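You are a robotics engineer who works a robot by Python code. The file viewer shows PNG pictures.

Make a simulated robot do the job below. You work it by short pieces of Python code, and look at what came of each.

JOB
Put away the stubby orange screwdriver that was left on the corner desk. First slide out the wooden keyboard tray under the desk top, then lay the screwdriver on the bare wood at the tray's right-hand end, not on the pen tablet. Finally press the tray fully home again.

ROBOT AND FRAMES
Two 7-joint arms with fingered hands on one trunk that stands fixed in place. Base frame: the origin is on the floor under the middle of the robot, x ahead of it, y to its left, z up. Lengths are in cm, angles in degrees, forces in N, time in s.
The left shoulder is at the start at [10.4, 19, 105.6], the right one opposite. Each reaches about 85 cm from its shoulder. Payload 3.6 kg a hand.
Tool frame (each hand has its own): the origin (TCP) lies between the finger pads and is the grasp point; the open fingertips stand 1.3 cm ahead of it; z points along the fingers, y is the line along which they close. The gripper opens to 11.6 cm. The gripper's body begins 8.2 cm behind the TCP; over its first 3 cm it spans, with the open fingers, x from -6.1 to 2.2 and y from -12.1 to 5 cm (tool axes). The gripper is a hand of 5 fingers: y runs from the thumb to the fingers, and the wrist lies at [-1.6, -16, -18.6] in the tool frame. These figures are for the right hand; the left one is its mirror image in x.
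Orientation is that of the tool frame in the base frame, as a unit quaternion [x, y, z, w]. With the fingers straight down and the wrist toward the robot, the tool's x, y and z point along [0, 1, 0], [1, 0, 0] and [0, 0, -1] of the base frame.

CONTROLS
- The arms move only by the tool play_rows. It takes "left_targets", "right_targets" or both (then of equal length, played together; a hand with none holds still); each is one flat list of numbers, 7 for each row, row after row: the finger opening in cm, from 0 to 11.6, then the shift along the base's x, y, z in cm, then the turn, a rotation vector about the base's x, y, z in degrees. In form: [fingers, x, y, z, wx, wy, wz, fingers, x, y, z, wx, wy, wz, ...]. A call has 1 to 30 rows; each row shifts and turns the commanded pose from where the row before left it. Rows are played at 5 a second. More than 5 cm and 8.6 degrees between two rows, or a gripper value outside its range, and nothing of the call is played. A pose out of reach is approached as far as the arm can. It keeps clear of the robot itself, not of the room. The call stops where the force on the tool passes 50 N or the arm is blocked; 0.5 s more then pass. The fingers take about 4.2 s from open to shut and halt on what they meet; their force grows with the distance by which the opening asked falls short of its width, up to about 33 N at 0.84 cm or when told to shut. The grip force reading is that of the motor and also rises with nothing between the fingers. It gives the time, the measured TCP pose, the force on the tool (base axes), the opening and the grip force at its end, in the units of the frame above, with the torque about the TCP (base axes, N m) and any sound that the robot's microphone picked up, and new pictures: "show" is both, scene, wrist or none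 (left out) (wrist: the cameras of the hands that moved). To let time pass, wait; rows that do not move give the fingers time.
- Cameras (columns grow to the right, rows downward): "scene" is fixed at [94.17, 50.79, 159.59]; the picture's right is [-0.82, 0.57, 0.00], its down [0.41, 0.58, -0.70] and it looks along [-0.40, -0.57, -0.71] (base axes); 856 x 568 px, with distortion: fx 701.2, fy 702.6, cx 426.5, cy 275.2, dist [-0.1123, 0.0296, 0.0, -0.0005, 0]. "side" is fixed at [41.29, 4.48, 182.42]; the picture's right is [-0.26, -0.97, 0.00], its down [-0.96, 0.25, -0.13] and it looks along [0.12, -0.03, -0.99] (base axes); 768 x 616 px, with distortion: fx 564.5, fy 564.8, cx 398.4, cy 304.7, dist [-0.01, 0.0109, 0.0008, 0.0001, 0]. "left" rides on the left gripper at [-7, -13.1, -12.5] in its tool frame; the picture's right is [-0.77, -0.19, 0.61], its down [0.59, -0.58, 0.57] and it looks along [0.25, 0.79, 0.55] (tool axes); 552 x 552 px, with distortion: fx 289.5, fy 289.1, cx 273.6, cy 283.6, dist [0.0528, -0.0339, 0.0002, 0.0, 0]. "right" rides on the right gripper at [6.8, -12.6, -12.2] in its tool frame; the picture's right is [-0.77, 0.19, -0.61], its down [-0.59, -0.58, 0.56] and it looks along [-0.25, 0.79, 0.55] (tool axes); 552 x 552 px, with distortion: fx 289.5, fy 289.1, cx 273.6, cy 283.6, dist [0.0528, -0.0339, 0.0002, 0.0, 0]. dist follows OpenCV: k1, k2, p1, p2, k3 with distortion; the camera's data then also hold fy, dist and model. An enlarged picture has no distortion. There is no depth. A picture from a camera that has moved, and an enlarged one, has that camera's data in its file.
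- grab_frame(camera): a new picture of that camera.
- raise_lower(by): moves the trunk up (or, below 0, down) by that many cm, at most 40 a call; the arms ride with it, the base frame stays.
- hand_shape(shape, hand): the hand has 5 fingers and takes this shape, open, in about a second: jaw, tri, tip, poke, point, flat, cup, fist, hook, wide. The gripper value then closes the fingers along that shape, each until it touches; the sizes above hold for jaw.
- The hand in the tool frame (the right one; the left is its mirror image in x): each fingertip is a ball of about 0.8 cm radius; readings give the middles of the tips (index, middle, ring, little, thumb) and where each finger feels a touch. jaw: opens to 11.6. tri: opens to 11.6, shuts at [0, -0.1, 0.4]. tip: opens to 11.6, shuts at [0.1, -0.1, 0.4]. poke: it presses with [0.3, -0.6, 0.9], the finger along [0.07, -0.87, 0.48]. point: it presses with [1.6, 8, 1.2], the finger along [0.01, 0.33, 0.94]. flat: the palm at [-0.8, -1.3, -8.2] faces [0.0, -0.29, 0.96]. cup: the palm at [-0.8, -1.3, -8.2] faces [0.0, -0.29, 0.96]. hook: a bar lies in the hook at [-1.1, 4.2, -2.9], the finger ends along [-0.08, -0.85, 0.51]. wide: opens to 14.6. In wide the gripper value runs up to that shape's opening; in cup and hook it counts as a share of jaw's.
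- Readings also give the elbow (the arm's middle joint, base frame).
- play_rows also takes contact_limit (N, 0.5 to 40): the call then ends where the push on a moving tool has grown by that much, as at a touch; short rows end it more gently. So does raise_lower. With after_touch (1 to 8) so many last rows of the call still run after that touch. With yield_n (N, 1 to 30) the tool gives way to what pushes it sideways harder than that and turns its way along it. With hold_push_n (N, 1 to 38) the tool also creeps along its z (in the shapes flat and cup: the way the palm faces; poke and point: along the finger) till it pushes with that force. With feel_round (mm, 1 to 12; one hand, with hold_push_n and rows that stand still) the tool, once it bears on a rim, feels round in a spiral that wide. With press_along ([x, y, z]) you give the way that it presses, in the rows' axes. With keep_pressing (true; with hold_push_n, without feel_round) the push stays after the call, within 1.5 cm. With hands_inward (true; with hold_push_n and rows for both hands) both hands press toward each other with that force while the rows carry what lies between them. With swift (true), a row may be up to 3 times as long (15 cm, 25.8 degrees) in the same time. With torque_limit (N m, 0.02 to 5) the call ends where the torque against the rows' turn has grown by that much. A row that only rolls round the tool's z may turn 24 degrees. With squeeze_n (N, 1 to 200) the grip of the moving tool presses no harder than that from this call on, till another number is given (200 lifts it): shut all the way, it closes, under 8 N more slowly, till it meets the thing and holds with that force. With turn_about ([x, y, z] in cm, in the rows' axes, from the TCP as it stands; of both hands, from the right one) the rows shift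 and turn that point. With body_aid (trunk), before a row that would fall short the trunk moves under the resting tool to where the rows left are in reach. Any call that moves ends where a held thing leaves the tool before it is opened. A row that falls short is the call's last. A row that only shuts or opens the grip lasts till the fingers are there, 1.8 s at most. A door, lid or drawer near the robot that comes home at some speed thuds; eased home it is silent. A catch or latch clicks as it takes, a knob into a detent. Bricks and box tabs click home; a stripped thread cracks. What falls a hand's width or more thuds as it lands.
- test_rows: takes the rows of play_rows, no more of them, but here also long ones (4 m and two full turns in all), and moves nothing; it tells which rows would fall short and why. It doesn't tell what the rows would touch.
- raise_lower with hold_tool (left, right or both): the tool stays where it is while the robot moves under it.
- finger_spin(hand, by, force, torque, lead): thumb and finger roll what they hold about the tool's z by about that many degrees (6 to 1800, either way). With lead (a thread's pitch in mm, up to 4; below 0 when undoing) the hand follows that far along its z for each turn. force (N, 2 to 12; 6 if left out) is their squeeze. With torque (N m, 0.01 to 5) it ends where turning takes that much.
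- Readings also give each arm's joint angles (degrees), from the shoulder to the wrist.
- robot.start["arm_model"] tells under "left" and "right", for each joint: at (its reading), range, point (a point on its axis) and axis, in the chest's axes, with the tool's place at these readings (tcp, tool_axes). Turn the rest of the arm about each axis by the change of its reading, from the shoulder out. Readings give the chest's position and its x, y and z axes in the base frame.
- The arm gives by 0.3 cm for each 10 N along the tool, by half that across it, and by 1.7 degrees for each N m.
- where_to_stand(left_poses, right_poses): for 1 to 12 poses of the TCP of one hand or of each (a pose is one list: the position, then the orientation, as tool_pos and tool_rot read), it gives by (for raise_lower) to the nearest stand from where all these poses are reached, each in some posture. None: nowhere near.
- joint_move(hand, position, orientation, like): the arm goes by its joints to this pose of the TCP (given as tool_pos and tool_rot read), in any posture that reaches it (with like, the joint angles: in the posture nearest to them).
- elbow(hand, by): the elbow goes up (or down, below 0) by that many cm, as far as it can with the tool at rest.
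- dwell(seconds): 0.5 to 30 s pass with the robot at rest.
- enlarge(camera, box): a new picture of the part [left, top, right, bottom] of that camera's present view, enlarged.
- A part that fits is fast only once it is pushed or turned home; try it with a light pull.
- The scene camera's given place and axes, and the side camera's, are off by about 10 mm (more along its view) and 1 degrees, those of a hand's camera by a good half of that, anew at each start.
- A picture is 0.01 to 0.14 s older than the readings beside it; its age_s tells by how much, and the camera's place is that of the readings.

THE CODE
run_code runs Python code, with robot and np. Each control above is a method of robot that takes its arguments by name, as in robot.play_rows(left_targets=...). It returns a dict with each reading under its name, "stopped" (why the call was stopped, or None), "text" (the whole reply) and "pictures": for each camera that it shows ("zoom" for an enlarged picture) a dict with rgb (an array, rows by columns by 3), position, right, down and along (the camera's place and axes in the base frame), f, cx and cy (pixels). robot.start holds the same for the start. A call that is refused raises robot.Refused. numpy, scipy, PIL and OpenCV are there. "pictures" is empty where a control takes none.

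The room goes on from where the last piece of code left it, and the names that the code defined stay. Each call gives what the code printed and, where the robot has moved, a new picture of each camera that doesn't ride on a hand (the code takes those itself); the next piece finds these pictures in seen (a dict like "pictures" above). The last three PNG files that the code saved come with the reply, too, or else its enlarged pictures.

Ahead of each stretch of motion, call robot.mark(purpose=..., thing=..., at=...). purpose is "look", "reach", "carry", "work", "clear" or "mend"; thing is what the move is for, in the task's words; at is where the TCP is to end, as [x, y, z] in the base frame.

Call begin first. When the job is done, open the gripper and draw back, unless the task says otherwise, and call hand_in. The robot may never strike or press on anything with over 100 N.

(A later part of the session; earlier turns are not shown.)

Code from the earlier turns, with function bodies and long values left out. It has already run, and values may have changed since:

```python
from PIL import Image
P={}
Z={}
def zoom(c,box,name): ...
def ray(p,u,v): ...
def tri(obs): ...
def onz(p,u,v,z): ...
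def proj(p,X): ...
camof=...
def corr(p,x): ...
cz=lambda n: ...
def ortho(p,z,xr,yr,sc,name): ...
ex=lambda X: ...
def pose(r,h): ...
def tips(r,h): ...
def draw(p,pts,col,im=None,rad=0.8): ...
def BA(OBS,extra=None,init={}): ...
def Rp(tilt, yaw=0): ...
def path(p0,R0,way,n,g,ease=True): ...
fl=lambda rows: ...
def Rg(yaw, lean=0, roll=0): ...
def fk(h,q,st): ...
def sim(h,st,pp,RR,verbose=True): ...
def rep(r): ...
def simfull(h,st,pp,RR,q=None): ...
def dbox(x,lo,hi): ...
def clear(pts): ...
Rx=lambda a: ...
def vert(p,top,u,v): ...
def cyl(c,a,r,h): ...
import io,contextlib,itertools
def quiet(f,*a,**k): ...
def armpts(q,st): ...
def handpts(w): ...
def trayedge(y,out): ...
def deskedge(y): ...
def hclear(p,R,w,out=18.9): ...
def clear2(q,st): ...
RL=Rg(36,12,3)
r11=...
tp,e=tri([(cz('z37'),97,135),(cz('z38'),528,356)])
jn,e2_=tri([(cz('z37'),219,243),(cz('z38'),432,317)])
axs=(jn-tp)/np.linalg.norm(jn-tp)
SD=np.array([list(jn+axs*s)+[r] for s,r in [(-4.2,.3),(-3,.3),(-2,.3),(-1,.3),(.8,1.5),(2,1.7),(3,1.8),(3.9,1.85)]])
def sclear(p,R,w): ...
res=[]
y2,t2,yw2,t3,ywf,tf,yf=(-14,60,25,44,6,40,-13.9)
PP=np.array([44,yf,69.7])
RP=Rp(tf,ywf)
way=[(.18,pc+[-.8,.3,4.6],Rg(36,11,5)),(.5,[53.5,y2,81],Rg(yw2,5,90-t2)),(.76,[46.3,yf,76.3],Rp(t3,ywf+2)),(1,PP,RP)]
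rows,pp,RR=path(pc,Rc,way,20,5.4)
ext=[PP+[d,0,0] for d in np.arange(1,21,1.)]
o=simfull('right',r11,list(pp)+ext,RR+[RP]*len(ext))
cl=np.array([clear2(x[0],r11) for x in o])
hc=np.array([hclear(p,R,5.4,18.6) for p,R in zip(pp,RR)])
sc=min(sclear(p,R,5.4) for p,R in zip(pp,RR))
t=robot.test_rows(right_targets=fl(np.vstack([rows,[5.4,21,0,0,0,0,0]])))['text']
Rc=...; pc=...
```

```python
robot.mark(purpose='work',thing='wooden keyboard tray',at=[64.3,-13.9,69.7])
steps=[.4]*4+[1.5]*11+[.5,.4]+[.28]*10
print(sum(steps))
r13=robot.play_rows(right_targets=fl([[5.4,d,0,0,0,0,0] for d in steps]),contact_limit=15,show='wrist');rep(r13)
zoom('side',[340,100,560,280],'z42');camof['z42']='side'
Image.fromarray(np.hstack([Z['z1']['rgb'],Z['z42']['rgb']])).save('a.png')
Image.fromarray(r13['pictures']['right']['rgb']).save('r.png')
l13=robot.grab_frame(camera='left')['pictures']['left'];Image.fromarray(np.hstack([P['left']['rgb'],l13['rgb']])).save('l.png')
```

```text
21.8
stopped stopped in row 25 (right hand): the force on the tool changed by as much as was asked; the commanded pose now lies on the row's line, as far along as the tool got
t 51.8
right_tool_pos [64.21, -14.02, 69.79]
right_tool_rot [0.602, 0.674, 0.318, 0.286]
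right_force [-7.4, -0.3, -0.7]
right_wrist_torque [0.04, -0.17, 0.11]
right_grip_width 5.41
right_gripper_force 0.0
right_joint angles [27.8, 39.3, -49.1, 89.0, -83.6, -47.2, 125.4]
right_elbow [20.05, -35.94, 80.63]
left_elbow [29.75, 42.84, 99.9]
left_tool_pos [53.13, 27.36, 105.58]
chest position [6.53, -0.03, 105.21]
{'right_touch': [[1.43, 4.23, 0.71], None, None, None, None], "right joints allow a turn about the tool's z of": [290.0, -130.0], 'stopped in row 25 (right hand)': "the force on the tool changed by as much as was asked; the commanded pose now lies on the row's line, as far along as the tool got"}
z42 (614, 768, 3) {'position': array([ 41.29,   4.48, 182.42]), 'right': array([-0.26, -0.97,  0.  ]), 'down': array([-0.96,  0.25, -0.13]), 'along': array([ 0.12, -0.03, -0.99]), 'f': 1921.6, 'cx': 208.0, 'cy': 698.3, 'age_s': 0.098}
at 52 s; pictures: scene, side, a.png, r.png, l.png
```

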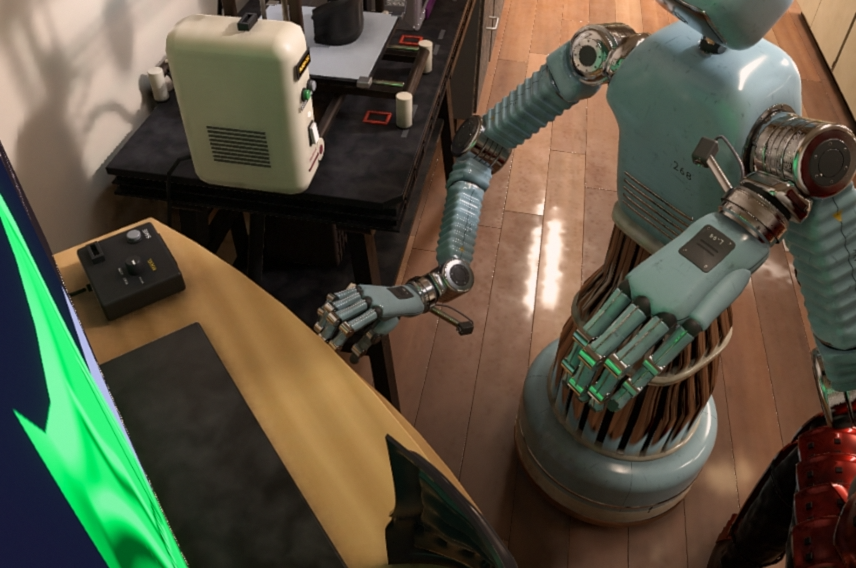

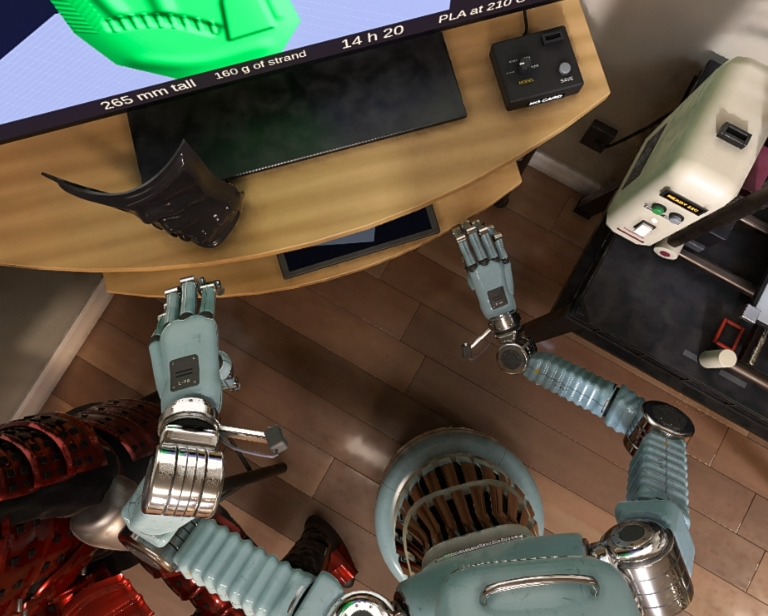

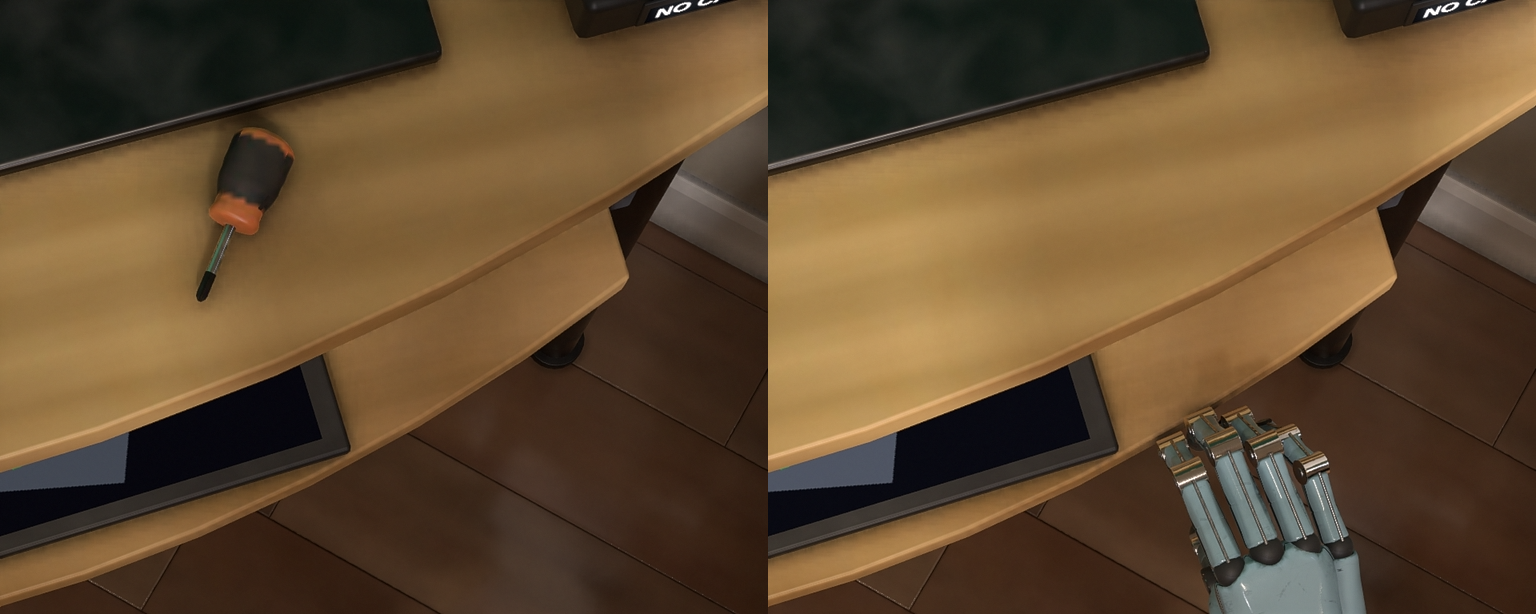

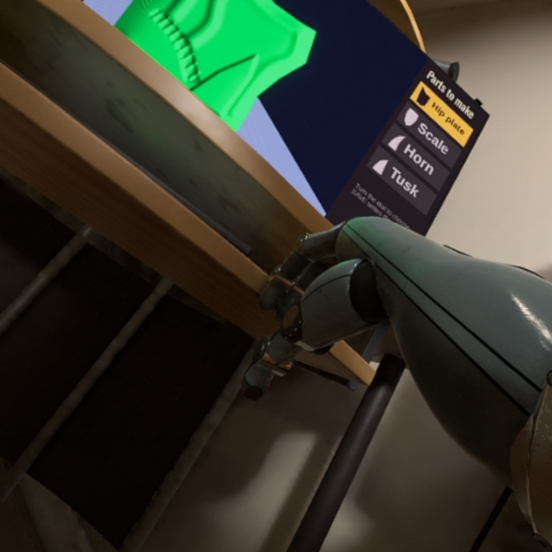

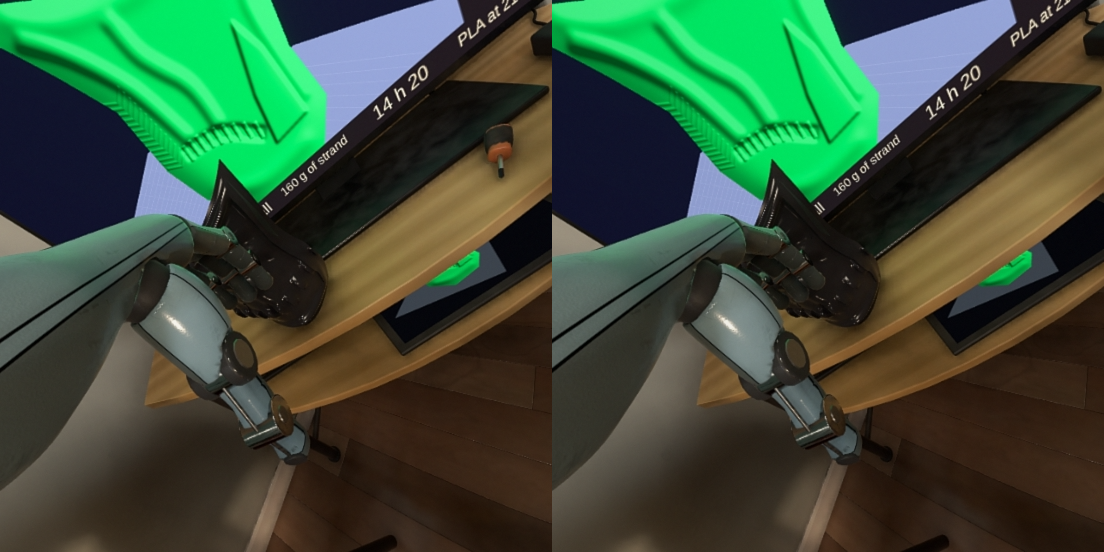

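```python
pc=np.array([64.5,-13.9,69.7]);Rc=RP
E=np.array([51.5,-14.5,80])
rows,pp,RR=path(pc,Rc,[(.35,[58.5,-14,71],RP),(1,E,Rp(42,6))],14,lambda u:5.4 if u<.2 else 11.6)
o=simfull('right',r13,pp,RR);cl=np.array([clear2(x[0],r13) for x in o]);print(cl.min(0),o[-1][0])
t=robot.test_rows(right_targets=fl(rows))['text'];print(t)
if t.startswith('every') and cl.min()>3:
    robot.mark(purpose='clear',thing='wooden keyboard tray',at=list(E))
    r14=robot.play_rows(right_targets=fl(rows),show='wrist');rep(r14)
    Image.fromarray(r14['pictures']['right']['rgb']).save('r.png')
    zoom('right',[200,270,360,430],'z43');camof['z43']='right'
    print(proj(cz('z43'),[tp+[18.6,0,0],jn+[18.6,0,0]]))
    p=robot.enlarge(camera='side',box=[340,100,560,280])['pictures']['zoom']
    Image.fromarray(np.hstack([Z['z1']['rgb'],p['rgb']])).save('a.png')
```

```text
max step 1.81 0.4
[ 4.72  8.    8.   10.81 16.46 14.23] [ 11.47  53.45 -44.33 130.74 -65.59 -55.19  97.4 ]
every row is in reach
right fingertips at the last pose, as now bent (base frame): [[54.0, -13.4, 82.2], [54.1, -15.3, 82.4], [54.0, -17.0, 82.6], [53.2, -18.8, 83.9], [49.4, -14.8, 77.0]]
stopped None
t 54.9
right_tool_pos [51.32, -14.56, 79.92]
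right_tool_rot [0.61, 0.68, 0.302, 0.273]
right_force [0.2, 0.3, -0.7]
right_wrist_torque [-0.01, 0.02, 0.0]
right_grip_width 11.57
right_gripper_force 0.2
right_joint angles [11.1, 53.8, -44.5, 130.8, -66.2, -55.2, 97.7]
right_elbow [11.57, -42.63, 84.55]
left_elbow [29.75, 42.84, 99.9]
left_tool_pos [53.15, 27.32, 105.54]
chest position [6.54, -0.03, 105.25]
{"right joints allow a turn about the tool's z of": [90.0, -80.0]}
z43 (552, 552, 3) {'position': array([33.25, -9.67, 78.77]), 'right': array([-0.25, -0.8 ,  0.55]), 'down': array([ 0.1 , -0.59, -0.8 ]), 'along': array([ 0.96, -0.14,  0.22]), 'f': 1003.0, 'cx': 254.0, 'cy': 48.5, 'age_s': 0.042}
[[ 26.61 271.23]
 [ 93.66 298.78]]
at 55 s; pictures: scene, side, r.png, z43.png, a.png
```

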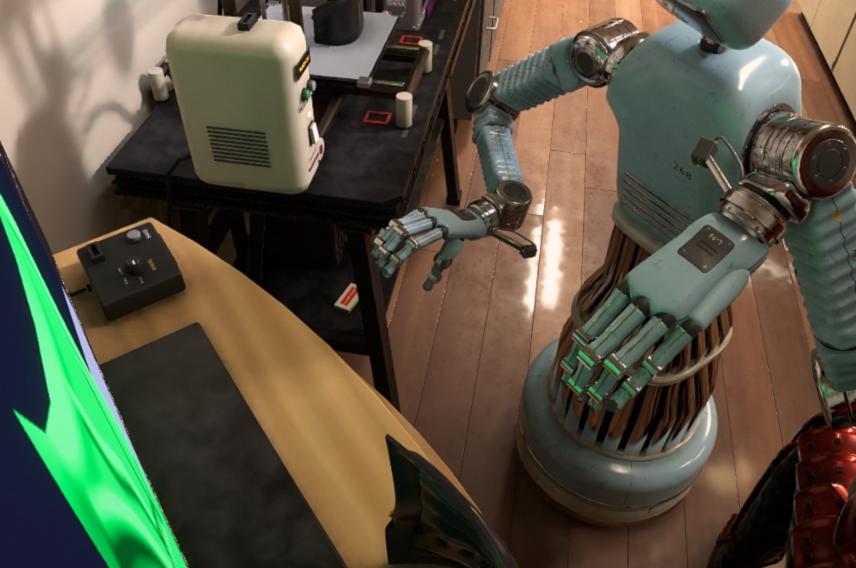

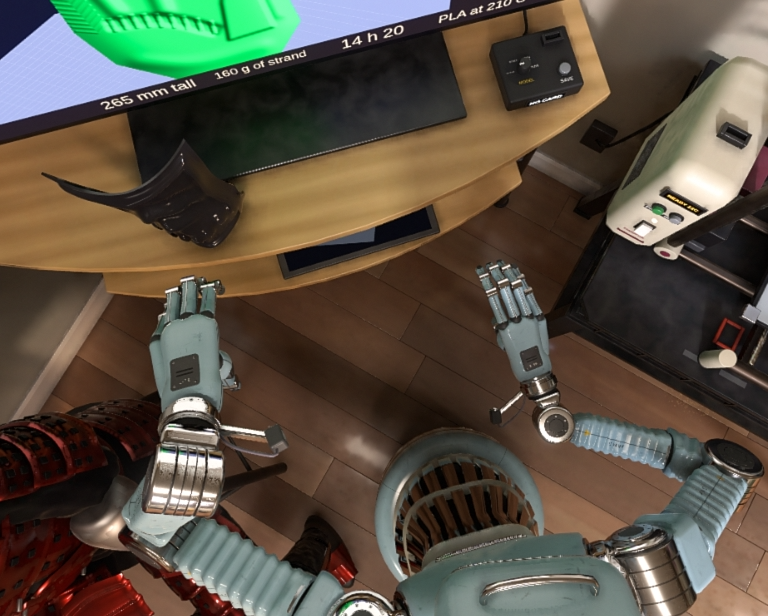

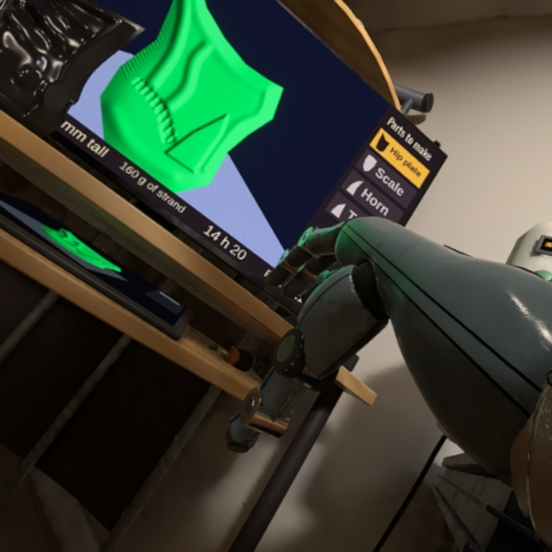

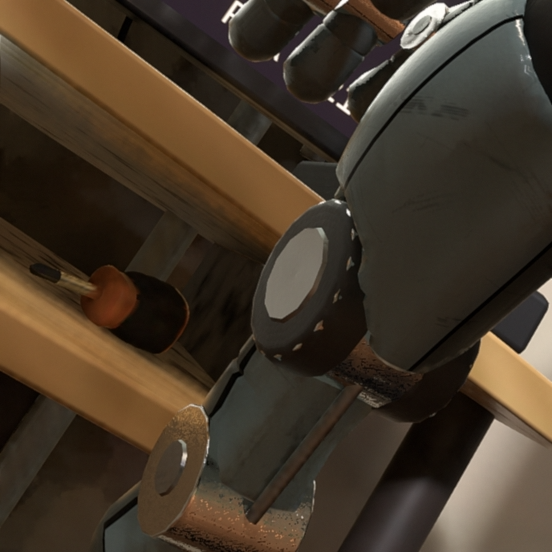

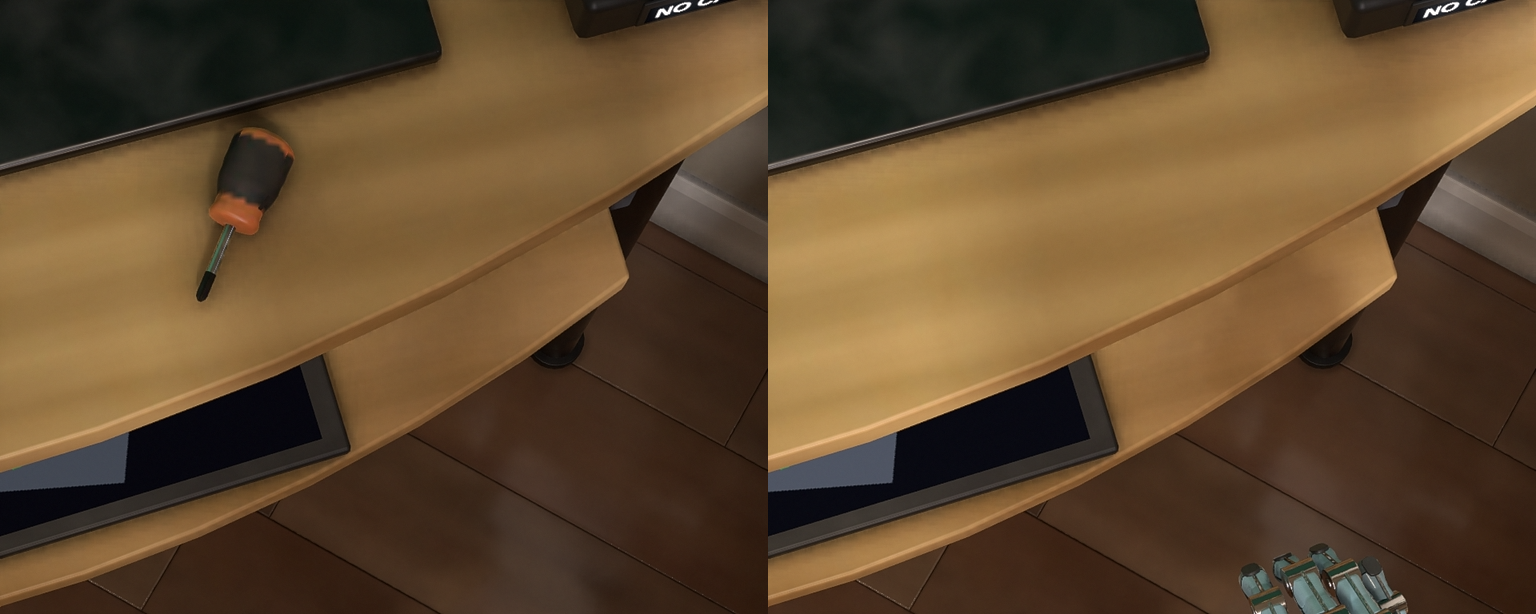

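Request:
hand_in()

```text
Handed in.
```

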